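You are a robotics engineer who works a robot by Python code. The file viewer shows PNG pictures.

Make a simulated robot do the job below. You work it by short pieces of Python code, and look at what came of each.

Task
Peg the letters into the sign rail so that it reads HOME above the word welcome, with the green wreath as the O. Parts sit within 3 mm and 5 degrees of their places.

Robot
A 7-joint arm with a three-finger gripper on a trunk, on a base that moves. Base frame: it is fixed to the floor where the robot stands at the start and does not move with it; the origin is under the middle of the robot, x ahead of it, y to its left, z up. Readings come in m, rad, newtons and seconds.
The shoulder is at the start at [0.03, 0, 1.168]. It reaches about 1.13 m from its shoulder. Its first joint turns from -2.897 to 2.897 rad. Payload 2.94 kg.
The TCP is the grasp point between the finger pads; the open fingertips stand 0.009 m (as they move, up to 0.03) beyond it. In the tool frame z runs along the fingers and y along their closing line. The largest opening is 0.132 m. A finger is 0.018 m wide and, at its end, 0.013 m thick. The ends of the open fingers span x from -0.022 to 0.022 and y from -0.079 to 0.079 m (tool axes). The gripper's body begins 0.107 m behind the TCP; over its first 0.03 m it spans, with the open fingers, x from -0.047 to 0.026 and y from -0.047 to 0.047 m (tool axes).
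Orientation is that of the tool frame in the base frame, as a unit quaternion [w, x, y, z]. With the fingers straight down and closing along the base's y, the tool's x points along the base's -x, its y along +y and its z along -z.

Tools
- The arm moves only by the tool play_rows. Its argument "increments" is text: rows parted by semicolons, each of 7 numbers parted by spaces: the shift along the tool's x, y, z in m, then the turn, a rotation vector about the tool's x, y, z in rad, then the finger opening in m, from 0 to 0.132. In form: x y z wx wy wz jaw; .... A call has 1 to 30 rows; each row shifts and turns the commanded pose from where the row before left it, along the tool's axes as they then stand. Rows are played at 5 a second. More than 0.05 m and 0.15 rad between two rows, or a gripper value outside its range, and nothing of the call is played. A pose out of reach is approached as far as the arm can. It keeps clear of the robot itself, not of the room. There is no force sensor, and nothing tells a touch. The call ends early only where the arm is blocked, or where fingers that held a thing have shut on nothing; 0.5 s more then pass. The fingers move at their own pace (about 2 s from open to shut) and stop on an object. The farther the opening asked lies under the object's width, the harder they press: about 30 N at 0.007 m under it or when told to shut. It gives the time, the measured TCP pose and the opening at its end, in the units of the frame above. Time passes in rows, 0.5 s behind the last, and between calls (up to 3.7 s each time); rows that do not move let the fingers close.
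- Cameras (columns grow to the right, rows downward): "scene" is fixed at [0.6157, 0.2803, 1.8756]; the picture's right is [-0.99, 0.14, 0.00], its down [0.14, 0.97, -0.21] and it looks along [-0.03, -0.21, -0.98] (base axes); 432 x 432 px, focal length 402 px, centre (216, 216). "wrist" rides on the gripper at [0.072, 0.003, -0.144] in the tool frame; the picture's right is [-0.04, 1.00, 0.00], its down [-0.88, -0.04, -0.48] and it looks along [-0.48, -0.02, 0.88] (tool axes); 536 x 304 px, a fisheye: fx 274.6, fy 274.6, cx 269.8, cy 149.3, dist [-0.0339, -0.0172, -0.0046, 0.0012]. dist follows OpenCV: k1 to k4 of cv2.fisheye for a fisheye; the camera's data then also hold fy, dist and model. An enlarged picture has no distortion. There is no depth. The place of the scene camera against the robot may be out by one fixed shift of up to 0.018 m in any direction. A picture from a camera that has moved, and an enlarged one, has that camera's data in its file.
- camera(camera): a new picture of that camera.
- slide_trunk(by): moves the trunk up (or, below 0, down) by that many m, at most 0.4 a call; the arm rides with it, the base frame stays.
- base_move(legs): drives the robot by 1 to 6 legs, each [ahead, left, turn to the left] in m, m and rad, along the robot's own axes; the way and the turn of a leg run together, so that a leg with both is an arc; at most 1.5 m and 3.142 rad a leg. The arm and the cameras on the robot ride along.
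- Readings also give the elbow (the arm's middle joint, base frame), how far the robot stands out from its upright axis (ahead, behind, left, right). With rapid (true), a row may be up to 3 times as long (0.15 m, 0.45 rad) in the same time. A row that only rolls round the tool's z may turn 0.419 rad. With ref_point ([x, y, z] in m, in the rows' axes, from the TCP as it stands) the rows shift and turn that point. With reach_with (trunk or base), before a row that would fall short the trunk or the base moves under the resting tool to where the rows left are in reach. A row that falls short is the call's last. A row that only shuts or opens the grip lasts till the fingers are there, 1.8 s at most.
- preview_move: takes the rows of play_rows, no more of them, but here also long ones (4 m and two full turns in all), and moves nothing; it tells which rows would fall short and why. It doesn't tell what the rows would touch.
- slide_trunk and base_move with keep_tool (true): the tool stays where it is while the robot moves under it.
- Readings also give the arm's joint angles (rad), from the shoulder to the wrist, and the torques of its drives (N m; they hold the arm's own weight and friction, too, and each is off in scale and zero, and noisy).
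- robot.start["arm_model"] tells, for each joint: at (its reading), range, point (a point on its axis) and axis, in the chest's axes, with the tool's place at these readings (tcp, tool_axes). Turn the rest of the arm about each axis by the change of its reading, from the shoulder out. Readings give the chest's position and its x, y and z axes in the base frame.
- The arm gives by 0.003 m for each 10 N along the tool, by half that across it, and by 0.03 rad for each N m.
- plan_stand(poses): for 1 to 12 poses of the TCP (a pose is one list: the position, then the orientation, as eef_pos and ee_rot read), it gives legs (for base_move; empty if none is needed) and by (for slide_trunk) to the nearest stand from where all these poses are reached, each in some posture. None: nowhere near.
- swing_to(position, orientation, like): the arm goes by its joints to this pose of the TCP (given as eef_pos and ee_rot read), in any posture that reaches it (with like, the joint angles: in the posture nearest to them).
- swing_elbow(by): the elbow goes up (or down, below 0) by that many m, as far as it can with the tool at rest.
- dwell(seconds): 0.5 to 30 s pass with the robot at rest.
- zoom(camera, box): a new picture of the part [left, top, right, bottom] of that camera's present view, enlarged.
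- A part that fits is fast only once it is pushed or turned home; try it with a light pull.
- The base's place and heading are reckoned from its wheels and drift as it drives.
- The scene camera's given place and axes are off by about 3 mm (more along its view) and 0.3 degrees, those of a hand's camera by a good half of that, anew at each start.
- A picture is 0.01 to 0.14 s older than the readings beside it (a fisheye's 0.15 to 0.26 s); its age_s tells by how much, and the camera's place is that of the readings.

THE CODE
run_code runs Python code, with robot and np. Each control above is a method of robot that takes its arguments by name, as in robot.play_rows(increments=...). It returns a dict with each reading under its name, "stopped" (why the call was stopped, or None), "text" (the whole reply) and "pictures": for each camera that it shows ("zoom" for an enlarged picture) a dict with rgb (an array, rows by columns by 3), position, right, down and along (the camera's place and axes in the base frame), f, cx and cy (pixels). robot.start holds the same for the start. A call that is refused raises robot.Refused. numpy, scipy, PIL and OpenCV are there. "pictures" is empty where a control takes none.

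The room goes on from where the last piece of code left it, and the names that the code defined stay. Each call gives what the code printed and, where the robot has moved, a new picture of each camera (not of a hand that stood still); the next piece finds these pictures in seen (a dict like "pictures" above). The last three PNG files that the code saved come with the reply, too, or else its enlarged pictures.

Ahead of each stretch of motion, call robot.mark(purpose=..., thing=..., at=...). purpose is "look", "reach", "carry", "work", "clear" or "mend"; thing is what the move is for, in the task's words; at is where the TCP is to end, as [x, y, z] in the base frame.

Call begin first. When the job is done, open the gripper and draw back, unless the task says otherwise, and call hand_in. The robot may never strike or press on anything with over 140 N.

Request:
begin()

```text
The code runs in /workdir/runs/start0.
time: 0.0
eef_pos: [0.3961, -0.2529, 1.039]
ee_rot: [-0.002, 0.0, 1.0, 0.0]
opening: 0.1322
joint angles: [0.611, -0.009, 0.429, 1.955, 0.002, 0.764, -0.611]
joint torques: [-2.02, -19.55, -17.96, -9.9, 0.04, 0.29, -0.04]
elbow: [0.1373, -0.0743, 1.5817]
trunk travel left (down, up): [-0.232, 0.308]
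robot x, y, heading: [-0.0008, 0.0009, -0.001]
stands out: [0.464, 0.27, 0.272, 0.343]
chest position: [0.0027, -0.001, 1.1661]
chest axes: [[1.0, 0.0, -0.0029], [0.0, 1.0, 0.0007], [0.0029, -0.0007, 1.0]]
at 0 s; pictures: scene, wrist
```

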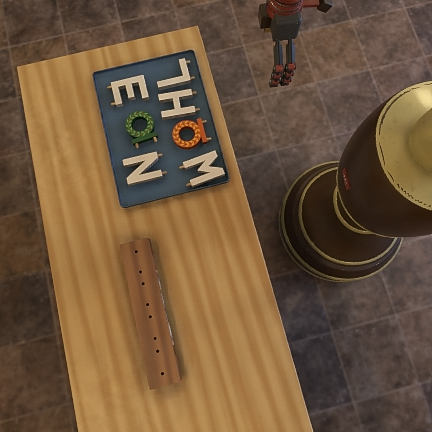

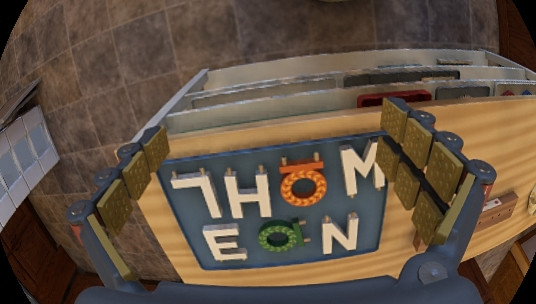

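```python
import pprint
for k,v in robot.start.items():
    if k!='pictures': print(k, v)
for c,p in robot.start['pictures'].items():
    print(c,{k:v for k,v in p.items() if k!='rgb'})
z1=robot.zoom(camera='scene',box=[85,40,245,215])
z2=robot.zoom(camera='scene',box=[70,230,240,400])
for z in (z1,z2):
    print({k:(v if k!='rgb' else v.shape) for k,v in z['pictures']['zoom'].items()})
```

```text
stopped None
text time: 0.0
eef_pos: [0.3961, -0.2529, 1.039]
ee_rot: [-0.002, 0.0, 1.0, 0.0]
opening: 0.1322
joint angles: [0.611, -0.009, 0.429, 1.955, 0.002, 0.764, -0.611]
joint torques: [-2.02, -19.55, -17.96, -9.9, 0.04, 0.29, -0.04]
elbow: [0.1373, -0.0743, 1.5817]
trunk travel left (down, up): [-0.232, 0.308]
robot x, y, heading: [-0.0008, 0.0009, -0.001]
stands out: [0.464, 0.27, 0.272, 0.343]
chest position: [0.0027, -0.001, 1.1661]
chest axes: [[1.0, 0.0, -0.0029], [0.0, 1.0, 0.0007], [0.0029, -0.0007, 1.0]]
time 0.0
eef_pos [0.3961, -0.2529, 1.039]
ee_rot [-0.002, 0.0, 1.0, 0.0]
opening 0.1322
joint angles [0.611, -0.009, 0.429, 1.955, 0.002, 0.764, -0.611]
joint torques [-2.02, -19.55, -17.96, -9.9, 0.04, 0.29, -0.04]
elbow [0.1373, -0.0743, 1.5817]
trunk travel left (down, up) [-0.232, 0.308]
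robot x, y, heading [-0.0008, 0.0009, -0.001]
stands out [0.464, 0.27, 0.272, 0.343]
chest position [0.0027, -0.001, 1.1661]
chest axes [[1.0, 0.0, -0.0029], [0.0, 1.0, 0.0007], [0.0029, -0.0007, 1.0]]
arm_model {'at': [0.61034, -0.0089, 0.43005, 1.95459, 0.00157, 0.76428, -0.61156], 'range': [[-2.86234, 2.86234], [-1.46608, 2.05949], [-0.45379, 1.65806], [0.03491, 2.56563], [-2.86234, 2.86234], [-2.00713, 2.00713], [-3.00197, 3.00197]], 'point': [[0.0271, 0.0007, -0.1768], [0.0266, 0.0008, 0.0012], [0.0243, 0.0021, 0.2247], [0.1298, -0.0719, 0.4122], [0.2296, -0.1416, 0.3461], [0.3896, -0.2532, 0.1443], [0.3899, -0.2533, 0.0743]], 'axis': [[0.0029, -0.0007, -1.0], [0.5731, 0.8195, 0.0011], [0.5731, 0.8195, 0.0011], [0.5731, 0.8195, 0.0011], [0.5701, -0.3977, -0.7189], [0.574, 0.8188, 0.0022], [0.0048, -0.0007, -1.0]], 'slides': [False, False, False, False, False, False, False], 'tcp': [0.3909, -0.2534, -0.1237], 'tool_axes': [[-1.0, -0.0001, -0.0048], [-0.0001, 1.0, -0.0007], [0.0048, -0.0007, -1.0]]}
scene {'position': array([0.6157, 0.2803, 1.8756]), 'right': array([-0.9896,  0.1439,  0.    ]), 'down': array([ 0.1407,  0.9671, -0.212 ]), 'along': array([-0.0305, -0.2098, -0.9773]), 'f': 402.3, 'cx': 216.0, 'cy': 216.0, 'age_s': 0.085}
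wrist {'position': array([ 0.3246, -0.252 ,  1.1827]), 'right': array([0.0428, 0.9991, 0.0013]), 'down': array([ 0.8785, -0.0382,  0.4762]), 'along': array([ 0.4759, -0.0192, -0.8793]), 'f': 274.6, 'cx': 269.8, 'cy': 149.3, 'fy': 274.6, 'dist': array([-0.0339, -0.0172, -0.0046,  0.0012]), 'model': 'fisheye', 'age_s': 0.206}
{'position': array([0.6157, 0.2803, 1.8756]), 'right': array([-0.9896,  0.1439,  0.    ]), 'down': array([ 0.1407,  0.9671, -0.212 ]), 'along': array([-0.0305, -0.2098, -0.9773]), 'f': 993.1, 'cx': 341.9, 'cy': 434.5, 'age_s': 0.085, 'rgb': (432, 432, 3)}
{'position': array([0.6157, 0.2803, 1.8756]), 'right': array([-0.9896,  0.1439,  0.    ]), 'down': array([ 0.1407,  0.9671, -0.212 ]), 'along': array([-0.0305, -0.2098, -0.9773]), 'f': 1022.3, 'cx': 371.0, 'cy': -35.6, 'age_s': 0.085, 'rgb': (432, 432, 3)}
at 0 s; pictures: 002_zoom.png, 003_zoom.png
```

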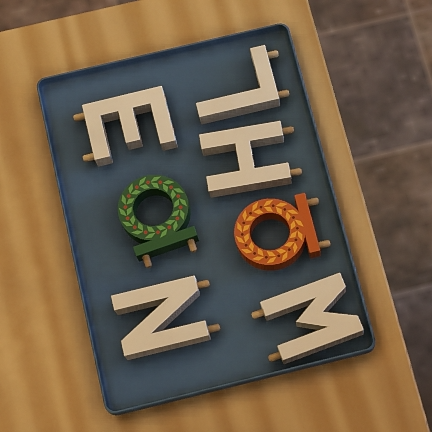

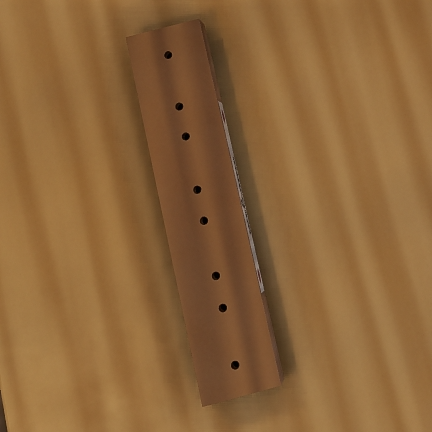

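```python
from PIL import Image
import cv2
Z={}
def zm(name,cam,box,save=True,scale=2):
    r=robot.zoom(camera=cam,box=box)
    p=r['pictures']['zoom']; Z[name]=p
    if save:
        im=Image.fromarray(p['rgb']); im=im.resize((im.width*scale,im.height*scale),Image.LANCZOS); im.save(name+'.png')
    print(name,p['rgb'].shape,p['f'],p['cx'],p['cy'])
    return p
zm('w_tray','wrist',[160,135,400,275])
zm('w_rail','wrist',[400,170,536,270])
zm('s_all','scene',[0,0,432,432])
```

```text
w_tray (536, 536, 3) 515.7 240.8 140.1
w_rail (536, 536, 3) 259.9 -21.6 -21.6
s_all (432, 432, 3) 402.3 216.0 216.0
at 0 s; pictures: w_tray.png, w_rail.png, s_all.png
```

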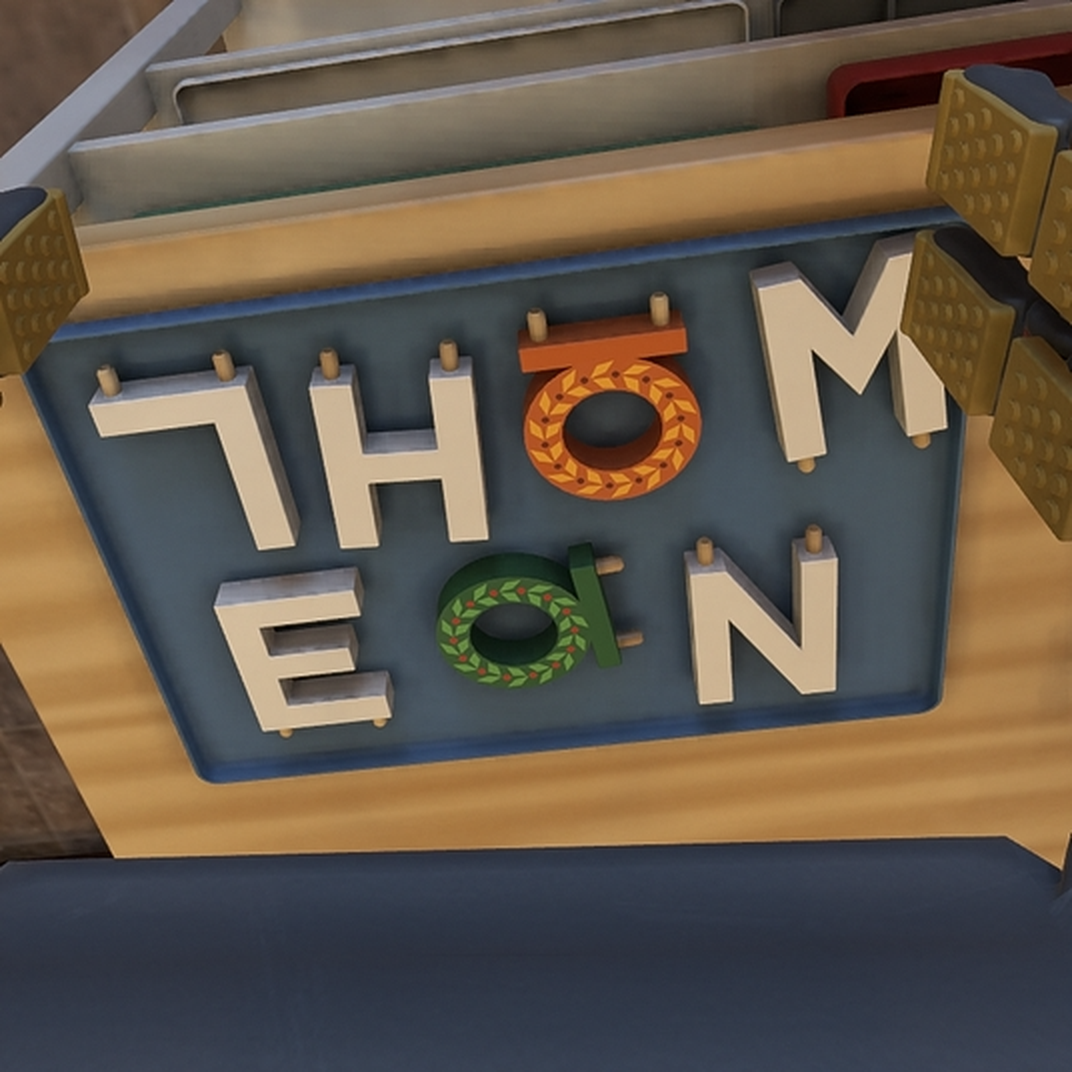

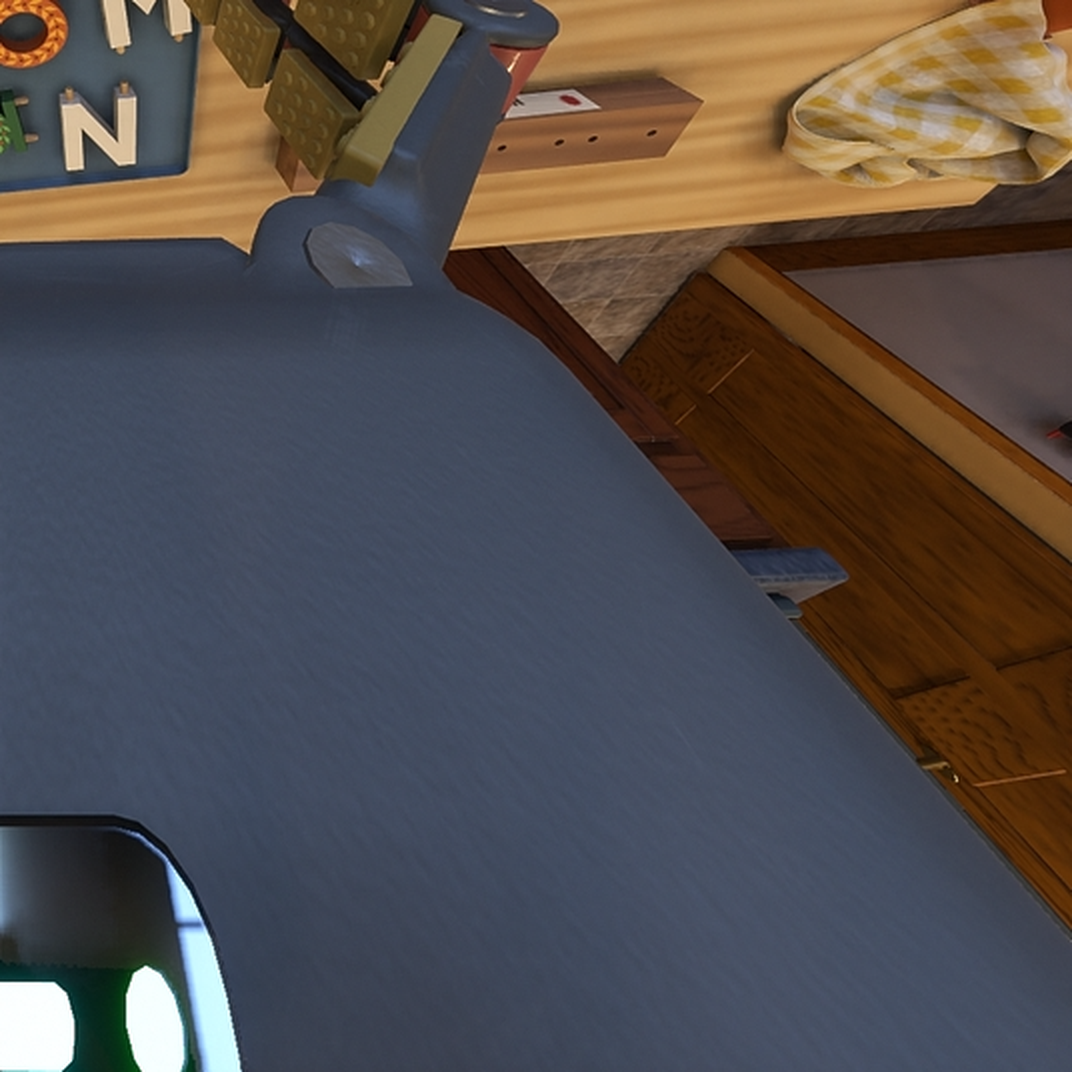

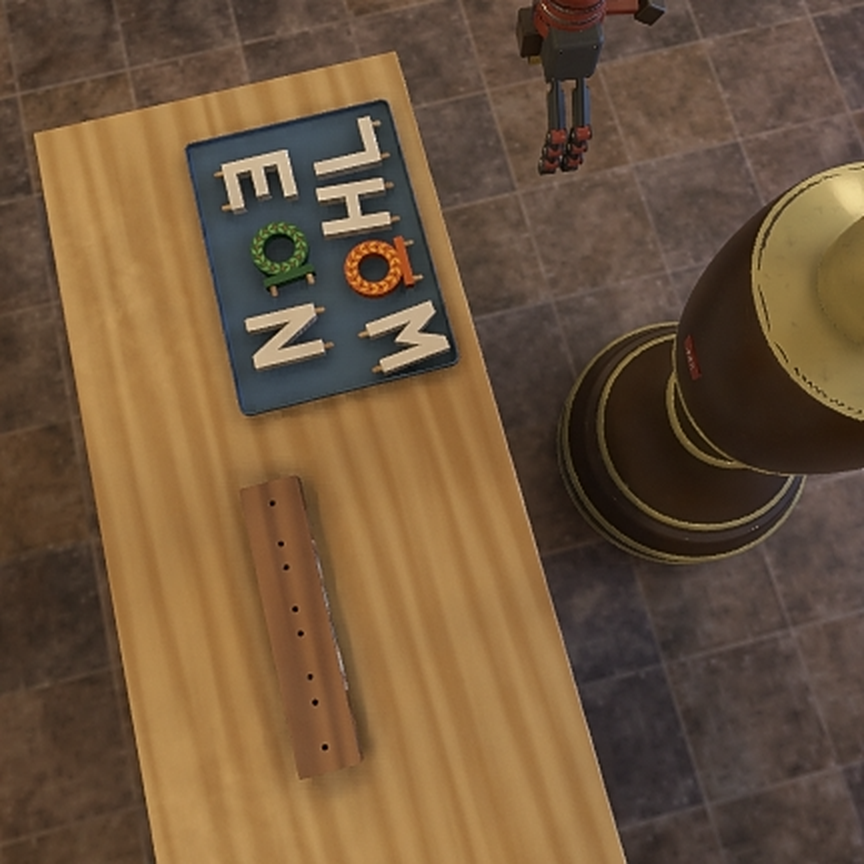

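```python
print({k:v for k,v in Z['w_tray'].items() if k!='rgb'})
zm('s_H','scene',[145,68,217,140])
zm('w_H','wrist',[205,150,295,230])
zm('s_E','scene',[100,68,172,160])
```

```text
{'position': array([ 0.3246, -0.252 ,  1.1827]), 'right': array([0.0428, 0.9991, 0.0013]), 'down': array([ 0.8785, -0.0382,  0.4762]), 'along': array([ 0.4759, -0.0192, -0.8793]), 'f': 515.7, 'cx': 240.8, 'cy': 140.1, 'age_s': 0.206}
s_H (432, 432, 3) 2413.9 426.0 888.0
w_H (536, 536, 3) 1556.2 387.8 24.2
s_E (432, 432, 3) 1889.1 591.7 695.0
at 0 s; pictures: s_H.png, w_H.png, s_E.png
```

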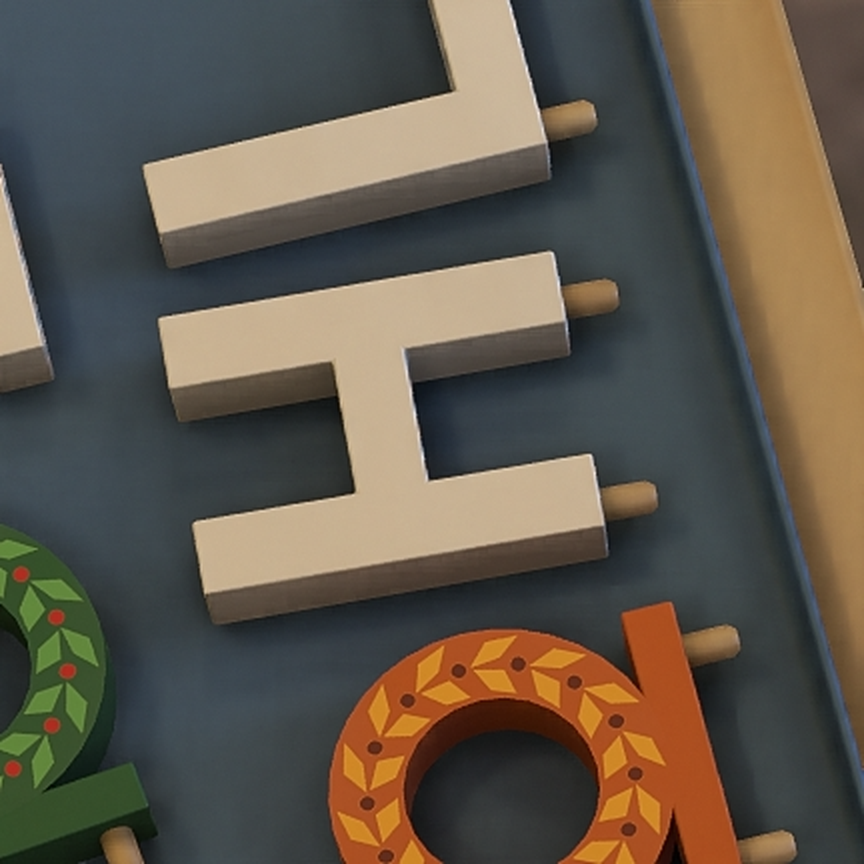

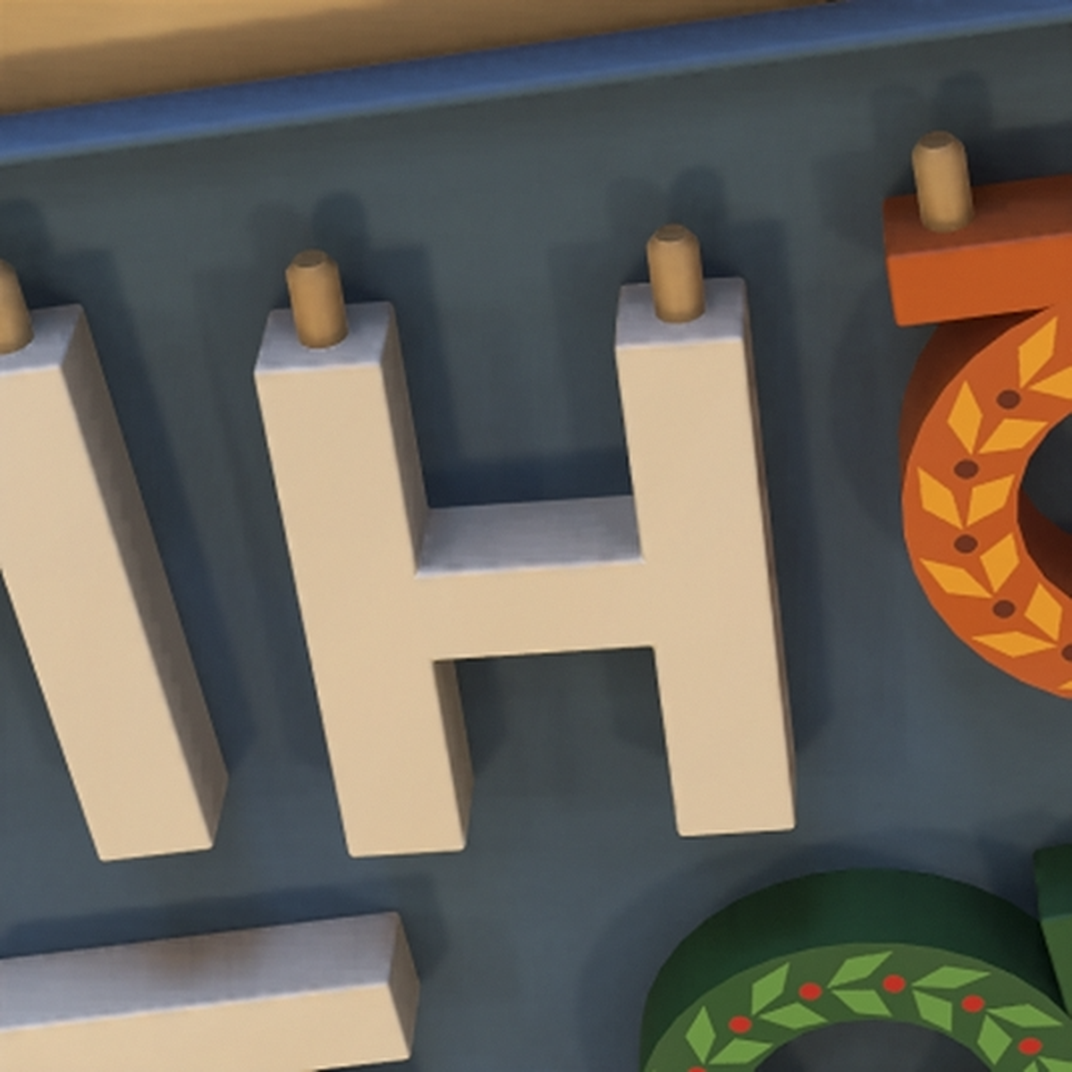

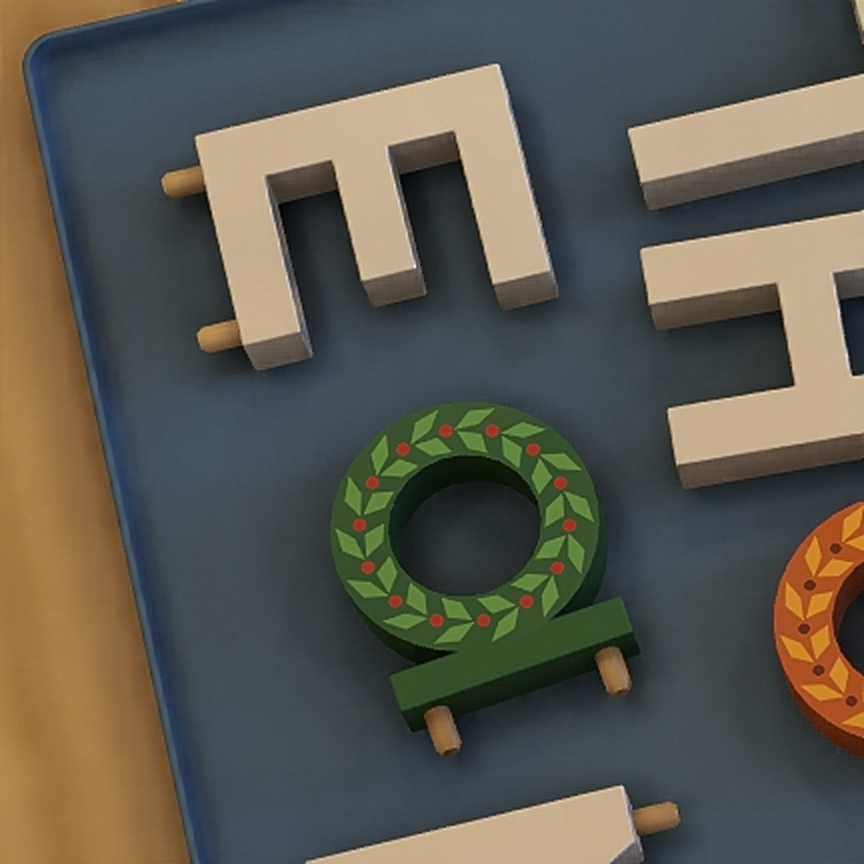

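```python
zm('s_M','scene',[166,132,238,204])
zm('w_M','wrist',[320,125,410,205])
zm('w_E','wrist',[195,205,315,275])
```

```text
s_M (432, 432, 3) 2413.9 300.0 504.0
w_M (536, 536, 3) 1365.7 -253.0 178.4
w_E (536, 536, 3) 1101.6 336.3 -128.9
at 0 s; pictures: s_M.png, w_M.png, w_E.png
```

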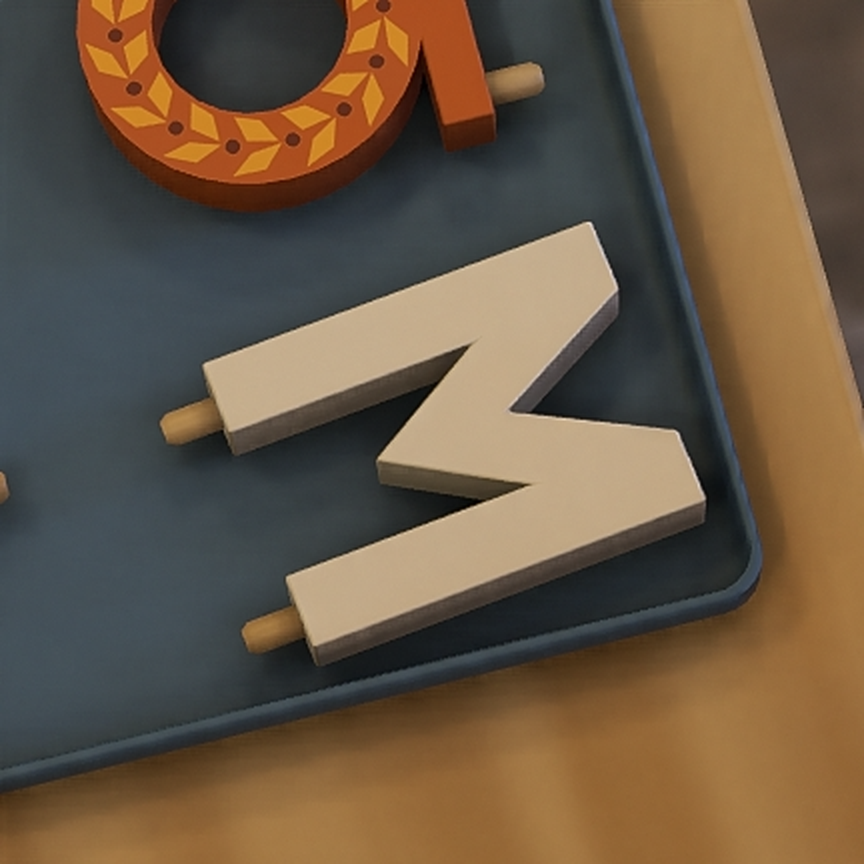

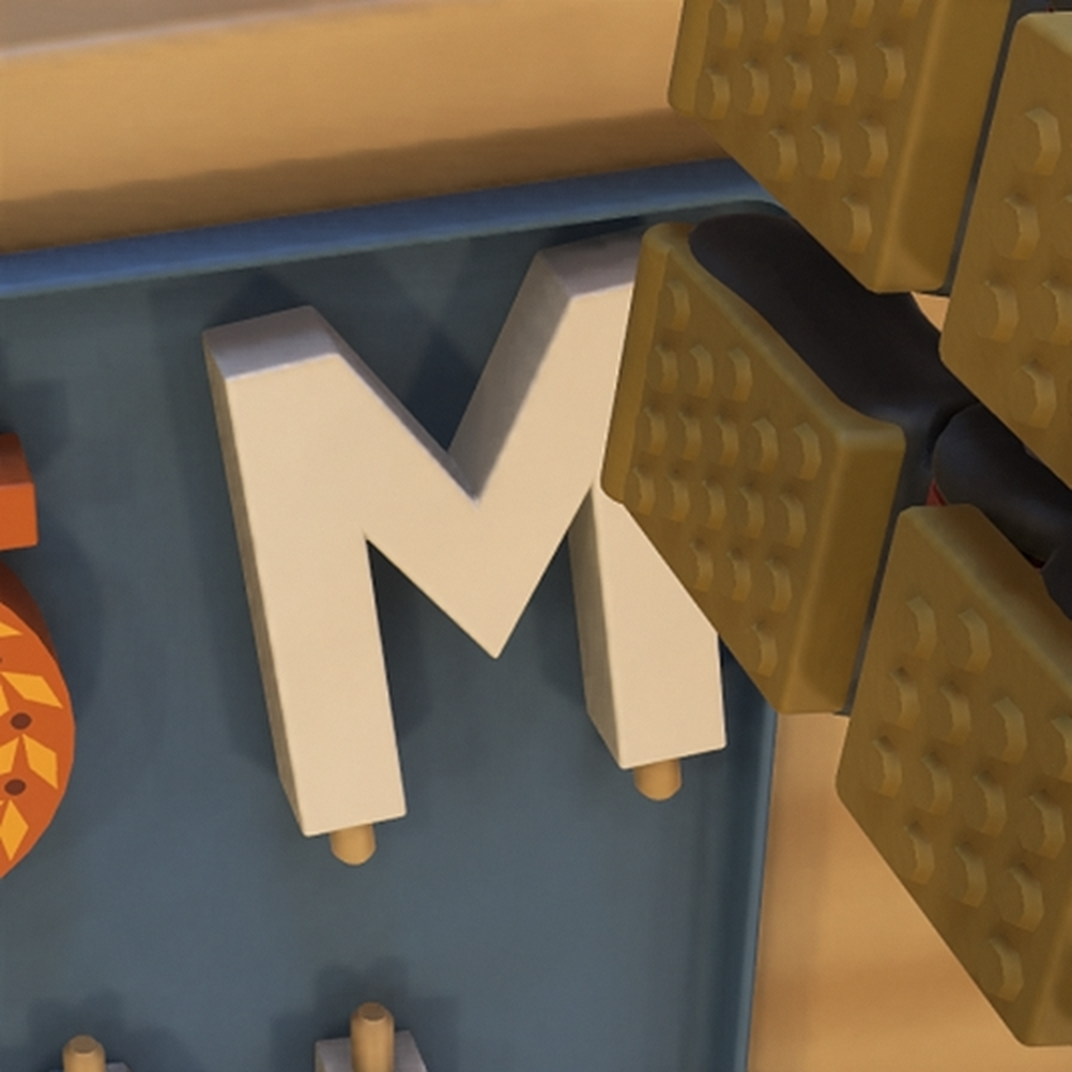

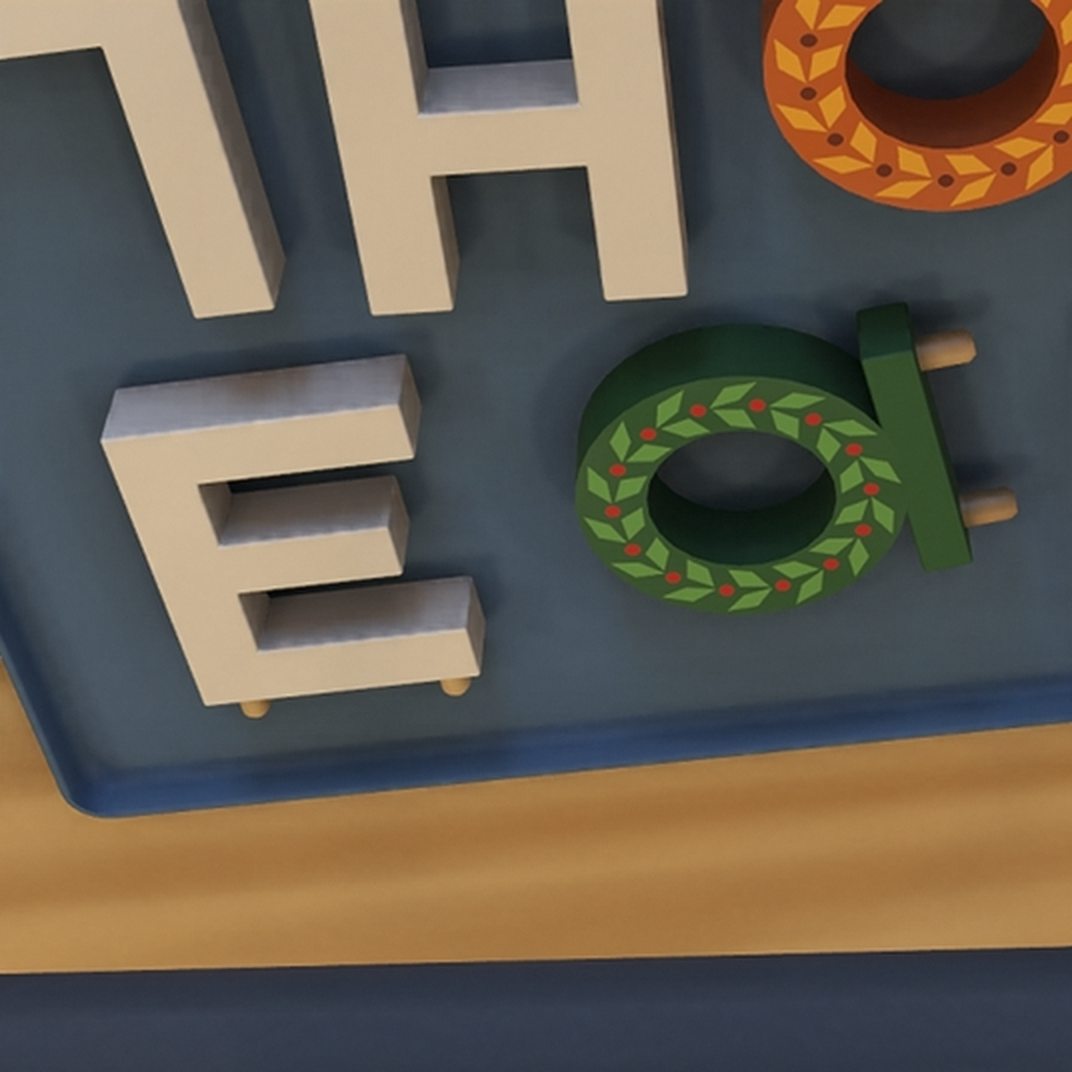

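```python
zm('s_r1','scene',[100,230,190,320])
zm('s_r2','scene',[115,305,205,395])
zm('w_r','wrist',[465,185,525,230])
```

```text
s_r1 (432, 432, 3) 1931.1 556.8 -67.2
s_r2 (432, 432, 3) 1931.1 484.8 -427.2
w_r (536, 536, 3) 748.9 -673.7 15.0
at 0 s; pictures: s_r1.png, s_r2.png, w_r.png
```

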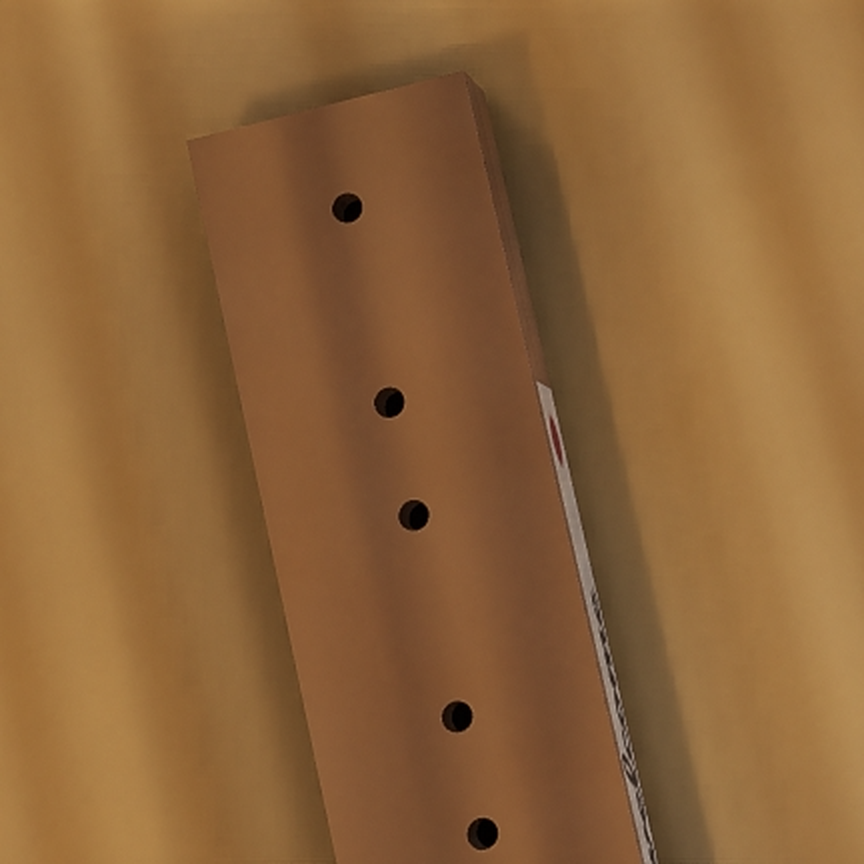

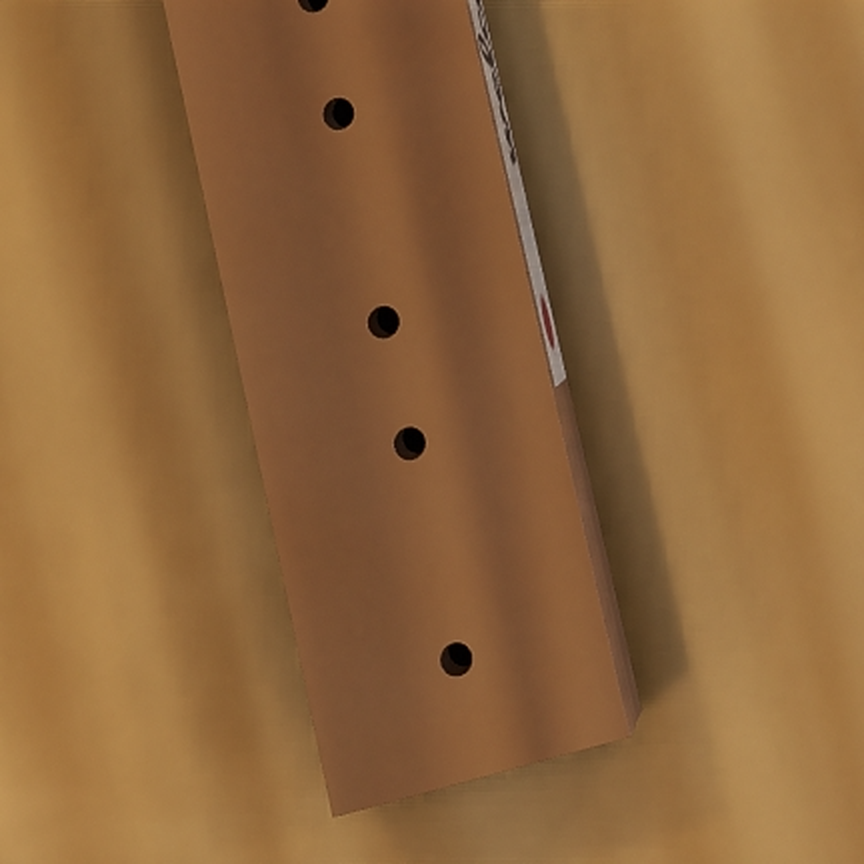

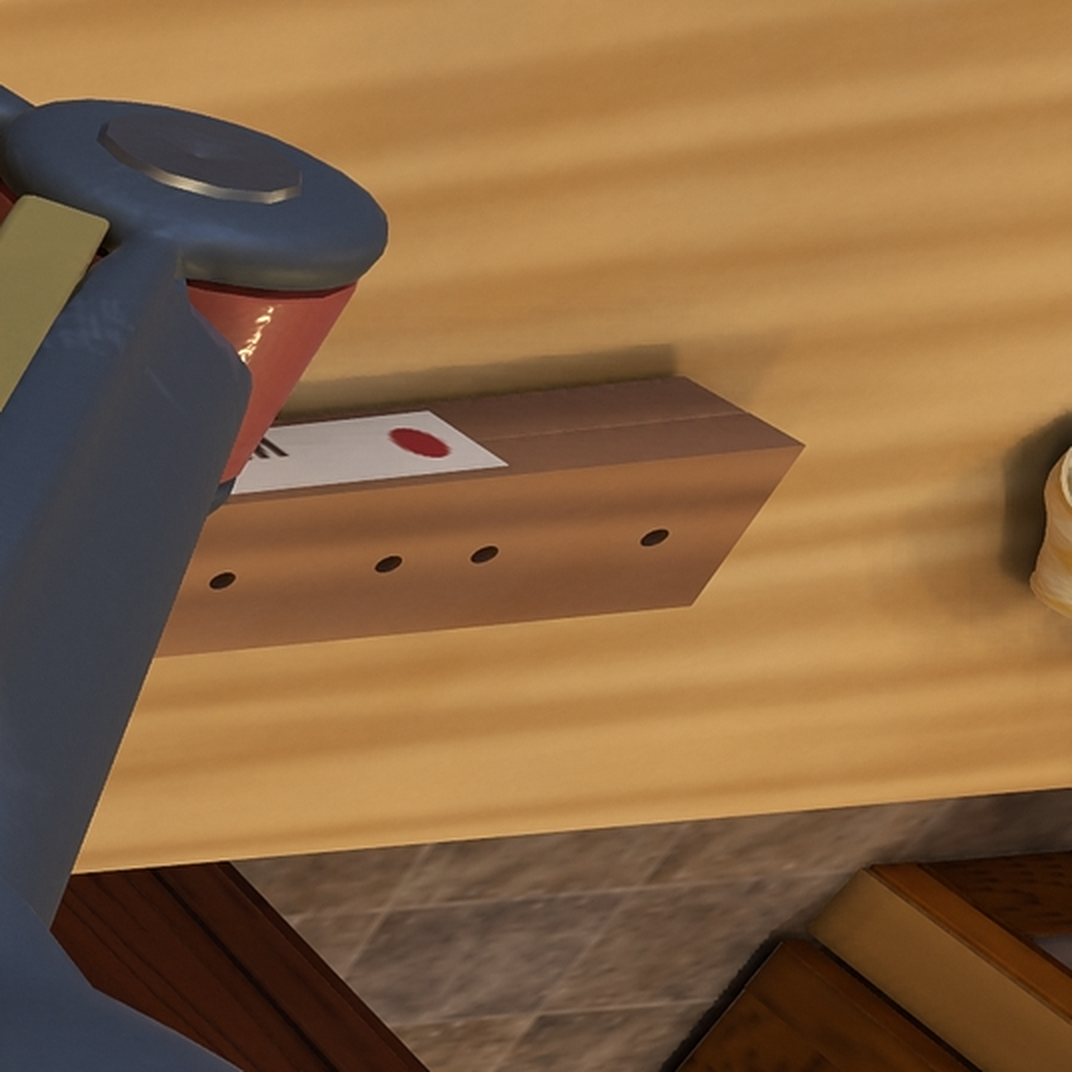

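```python
from scipy.spatial.transform import Rotation as Rot
from scipy.optimize import least_squares
np.set_printoptions(precision=4,suppress=True,linewidth=150)
def ray(p,u,v,s=2):
    u=(u+0.5)/s; v=(v+0.5)/s
    d=p['along']+p['right']*(u-p['cx'])/p['f']+p['down']*(v-p['cy'])/p['f']
    return np.array(p['position'],float),d/np.linalg.norm(d)
def tri(rays):
    A=np.zeros((3,3));b=np.zeros(3)
    for o,d in rays:
        M=np.eye(3)-np.outer(d,d);A+=M;b+=M@o
    x=np.linalg.solve(A,b)
    return x,[ (np.eye(3)-np.outer(d,d))@(o-x) for o,d in rays]
def onz(p,u,v,z,s=2):
    o,d=ray(p,u,v,s); return o+d*(z-o[2])/d[2]
obs={
'H_br':[('s_H',553,251),('w_H',255,372)],
'H_br2':[('s_H',566,320),('w_H',379,363)],
'H_bl2':[('s_H',592,454),('w_H',615,346)],
'H_bl':[('s_H',605,525),('w_H',742,337)],
'H_tr':[('s_H',159,318),('w_H',349,857)],
'H_tr2':[('s_H',170,388),('w_H',464,850)],
'H_tl2':[('s_H',193,522),('w_H',679,835)],
'H_tl':[('s_H',205,595),('w_H',794,828)],
'M_bl':[('s_M',203,364),('w_M',305,835)],
'M_bl2':[('s_M',227,432),('w_M',406,815)],
'M_br2':[('s_M',286,577),('w_M',622,768)],
'M_br':[('s_M',311,646),('w_M',725,747)],
'M_tl':[('s_M',591,222),('w_M',226,379)],
'M_v':[('s_M',377,460),('w_M',496,658)],
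'E_bl':[('s_E',196,136),('w_E',205,706)],
'E_br':[('s_E',245,345),('w_E',479,676)],
'E_tl':[('s_E',497,64),('w_E',101,441)],
'E_tr':[('s_E',551,270),('w_E',399,404)],
'h1':[('s_r2',456,659),('w_r',654,538)],
'h2':[('s_r2',409.5,443),('w_r',484,554)],
'h3':[('s_r2',383.5,322),('w_r',388,564)],
'h4':[('s_r2',338.5,113.5),('w_r',222,580.5)],
'r_fl':[('s_r2',632,735),('w_r',805,445)],
'r_bl':[('s_r2',333,816),('w_r',692,605)],
'r_flb':[('s_r2',642,712),('w_r',683,377)],
}
P={}
for k,o in obs.items():
    x,e=tri([ray(Z[n],u,v) for n,u,v in o]);P[k]=x
    print(k,x,e[0]*2)
```

```text
H_br [ 0.598  -0.3468  0.7808] [ 0.0024 -0.0048  0.0027]
H_br2 [ 0.5971 -0.3273  0.7812] [ 0.0028 -0.005   0.0028]
H_bl2 [ 0.5953 -0.2903  0.7818] [ 0.0032 -0.005   0.0026]
H_bl [ 0.5944 -0.2707  0.7822] [ 0.0036 -0.0053  0.0026]
H_tr [ 0.6973 -0.3425  0.7817] [ 0.0018 -0.0043  0.0026]
H_tr2 [ 0.6966 -0.3229  0.782 ] [ 0.0021 -0.0047  0.0028]
H_tl2 [ 0.6948 -0.2861  0.7823] [ 0.0026 -0.005   0.0028]
H_tl [ 0.6941 -0.2665  0.7824] [ 0.0028 -0.005   0.0027]
M_bl [ 0.6497 -0.1191  0.7849] [ 0.0055 -0.006   0.0024]
M_bl2 [ 0.646  -0.1013  0.785 ] [ 0.006  -0.0062  0.0024]
M_br2 [ 0.6366 -0.0637  0.7856] [ 0.0064 -0.006   0.0021]
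M_br [ 0.6328 -0.046   0.7857] [ 0.0068 -0.0061  0.002 ]
M_tl [ 0.553  -0.1416  0.785 ] [ 0.006  -0.0055  0.0018]
M_v [ 0.6116 -0.0894  0.7853] [ 0.0063 -0.0059  0.002 ]
E_bl [ 0.8334 -0.4017  0.7831] [ 0.0008 -0.0035  0.0024]
E_br [ 0.8242 -0.3266  0.7838] [ 0.0014 -0.0039  0.0025]
E_tl [ 0.736  -0.4142  0.7813] [ 0.0009 -0.0036  0.0024]
E_tr [ 0.7262 -0.3386  0.7826] [ 0.0019 -0.0046  0.0028]
h1 [0.7689 0.4347 0.8043] [ 0.009  -0.0054  0.0006]
h2 [0.7749 0.3796 0.8039] [ 0.0089 -0.0057  0.0008]
h3 [0.7784 0.348  0.8039] [ 0.0085 -0.0057  0.001 ]
h4 [0.7846 0.2928 0.8037] [ 0.0081 -0.0059  0.0013]
r_fl [0.7257 0.4596 0.8043] [ 0.009  -0.0049  0.0001]
r_bl [0.8046 0.4685 0.8044] [ 0.0095 -0.0059  0.0007]
r_flb [0.7261 0.4598 0.7698] [ 0.0087 -0.0048  0.0001]
at 0 s; pictures: none, as the robot has not moved
```

```python
zm('s_g','scene',[245,0,340,95])
zm('w_f1','wrist',[50,110,190,290])
zm('w_f2','wrist',[360,85,510,280])
```

```text
s_g (432, 432, 3) 1829.5 -131.9 982.2
w_f1 (536, 536, 3) 511.2 685.0 100.6
w_f2 (536, 536, 3) 431.1 -148.7 159.7
at 0 s; pictures: s_g.png, w_f1.png, w_f2.png
```

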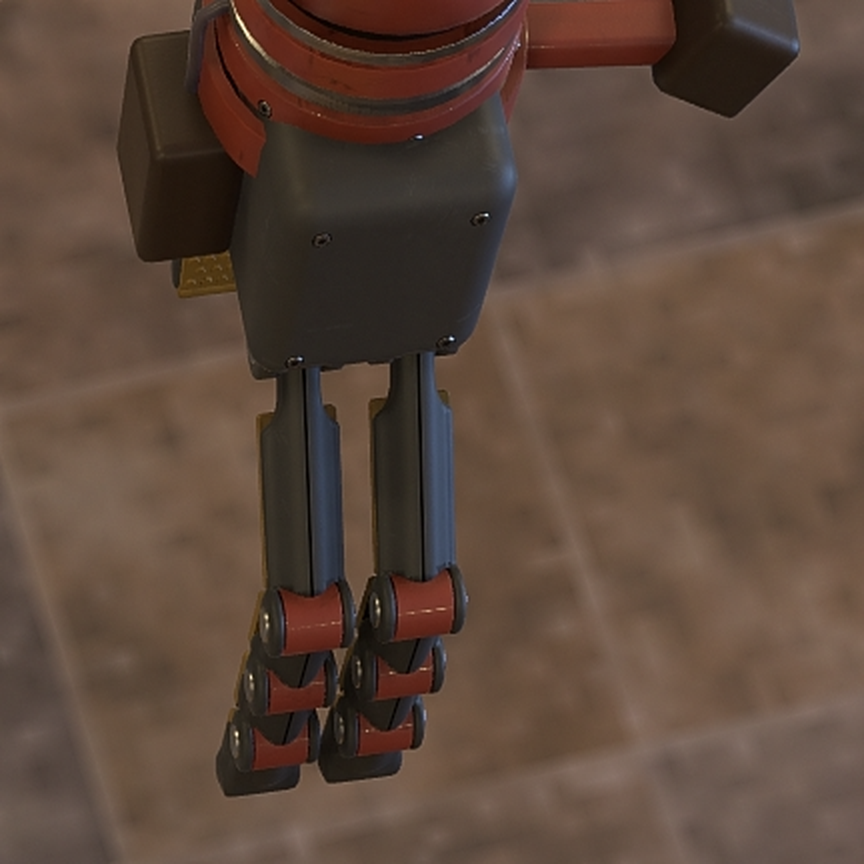

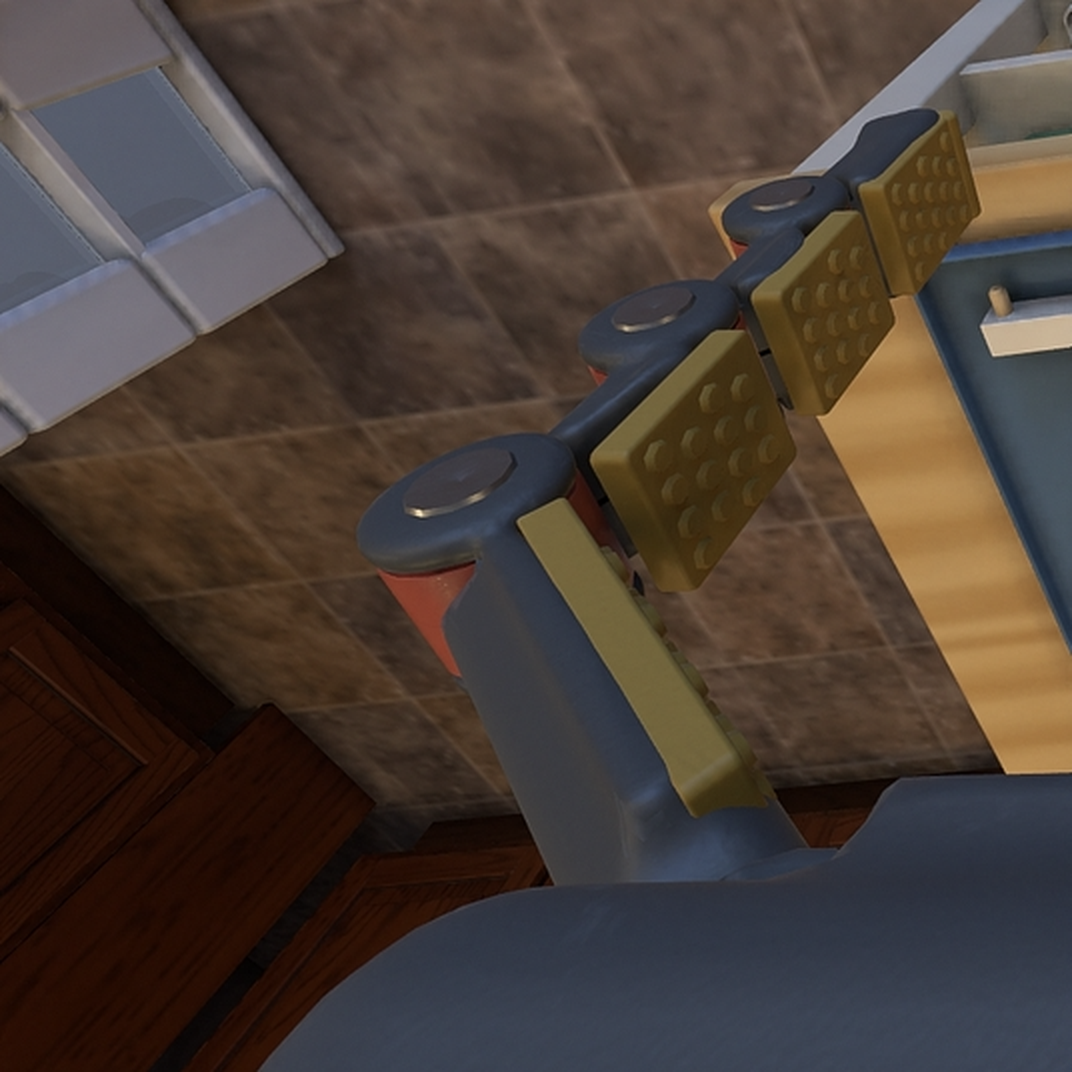

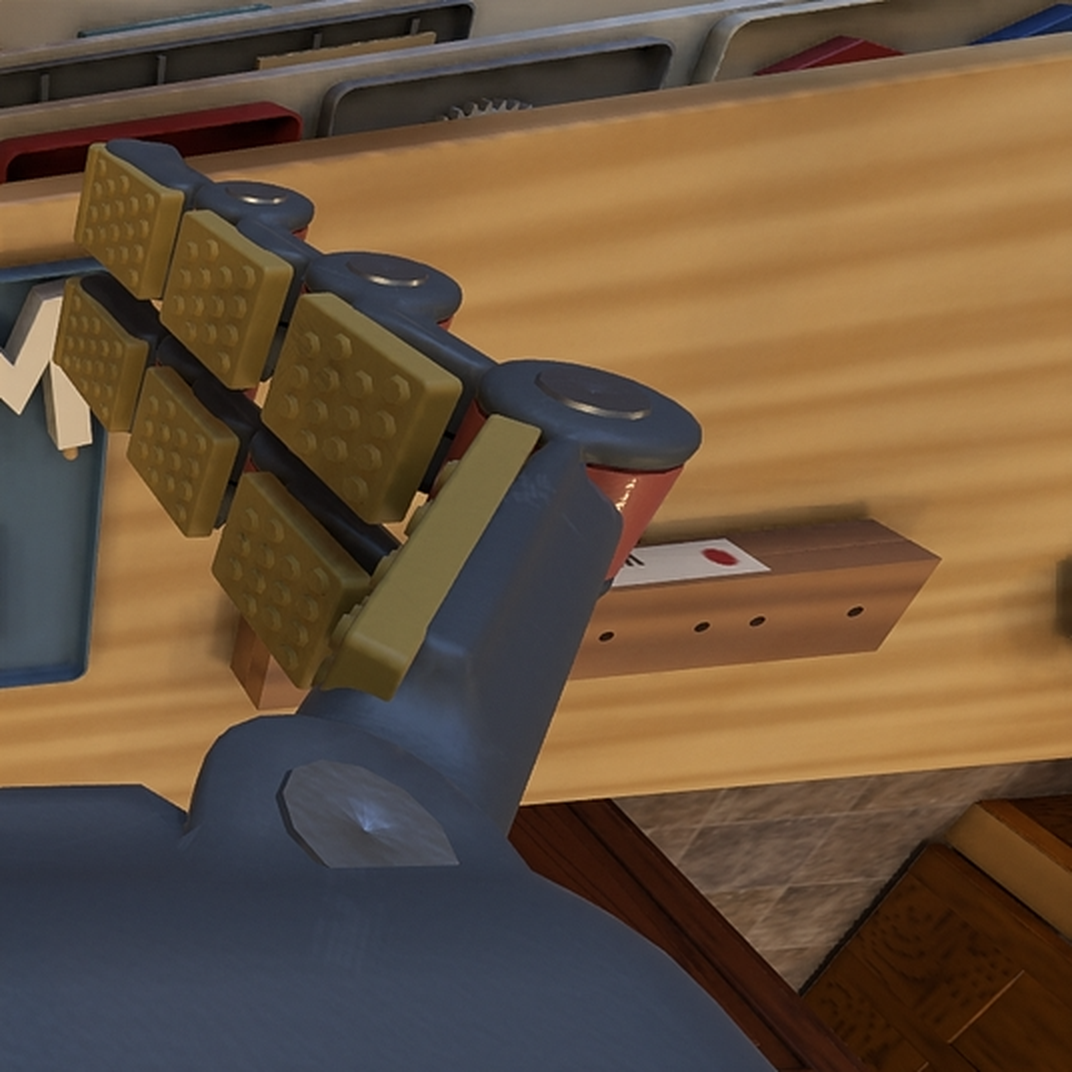

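```python
def q2R(q): return Rot.from_quat([q[1],q[2],q[3],q[0]]).as_matrix()
def R2q(R):
    q=Rot.from_matrix(R).as_quat(); return [float(q[3]),float(q[0]),float(q[1]),float(q[2])]
S=robot.start
p0=np.array(S['eef_pos']);R0=q2R(S['ee_rot'])
w=S['pictures']['wrist']
camT=R0.T@(w['position']-p0); camR=R0.T@np.array([w['right'],w['down'],w['along']]).T
print(camT,camR)
def toolx(p,u,v,x,pose=(p0,R0),ax=0,s=2):
    o,d=ray(p,u,v,s);o=pose[1].T@(o-pose[0]);d=pose[1].T@d
    return o+d*(x-o[ax])/d[ax]
for nm,u,v,x in [('j1',460,482,.0105),('j2',652,308,.0105),('j3',782,194,.0105),('tipin',957,114,.009),('tipin-',981,213,-.009),('pad3',880,190,.009),('pad3-',912,295,-.009),('pad2e',858,213,.009),('pad2s',770,292,.009),('pad1e',750,333,.009),('pad1s',622,455,.009),('j1out',358,535,.01),('j2out',579,348,.01),('j3out',722,217,.01),('tipout',868,125,.008),('tipout2',915,110,.008)]:
    print(nm,toolx(Z['w_f1'],u,v,x))
for nm,u,v,x in [('j0',365,820,.026),('j1',594,392,.0235),('j2',388,270,.0235),('j3',257,193,.0235),('tipin',90,147,.022),('tipin-',74,238,.004),('pad3',160,195,.022),('pad1s',428,390,.022),('tipB',66,281,-.004),('tipB-',53,360,-.022)]:
    print(nm,toolx(Z['w_f2'],u,v,x))
```

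```text
[ 0.0721  0.0009 -0.1434] [[-0.0428 -0.8766 -0.4794]
 [ 0.9991 -0.0382 -0.0192]
 [-0.0015 -0.4797  0.8774]]
j1 [ 0.0105 -0.082  -0.076 ]
j2 [ 0.0105 -0.0815 -0.0492]
j3 [ 0.0105 -0.0804 -0.0226]
tipin [ 0.009  -0.0673  0.006 ]
tipin- [-0.009  -0.0674  0.0059]
pad3 [ 0.009  -0.0688 -0.0196]
pad3- [-0.009  -0.0695 -0.0185]
pad2e [ 0.009 -0.069 -0.026]
pad2s [ 0.009  -0.0712 -0.0445]
pad1e [ 0.009  -0.0691 -0.0526]
pad1s [ 0.009  -0.071  -0.0715]
j1out [ 0.01   -0.0866 -0.0815]
j2out [ 0.01   -0.0855 -0.0557]
j3out [ 0.01   -0.086  -0.0275]
tipout [ 0.008  -0.0816  0.0053]
tipout2 [ 0.008  -0.0761  0.0108]
j0 [ 0.026   0.0337 -0.1165]
j1 [ 0.0235  0.083  -0.0756]
j2 [ 0.0235  0.0824 -0.0488]
j3 [ 0.0235  0.0816 -0.0221]
tipin [0.022  0.0686 0.0069]
tipin- [0.004  0.0689 0.0076]
pad3 [ 0.022   0.0697 -0.0175]
pad1s [ 0.022   0.0707 -0.0721]
tipB [-0.004   0.0679  0.0054]
tipB- [-0.022   0.0682  0.0057]
at 0 s; pictures: none, as the robot has not moved
```

```python
zm('w_rim','wrist',[345,205,405,265])
zm('s_rim','scene',[105,145,177,217])
zm('w_rim2','wrist',[145,145,225,225])
```

```text
w_rim (536, 536, 3) 1766.3 -505.8 -365.1
s_rim (432, 432, 3) 2413.9 666.0 426.0
w_rim2 (536, 536, 3) 1553.9 792.0 41.1
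at 0 s; pictures: w_rim.png, s_rim.png, w_rim2.png
```

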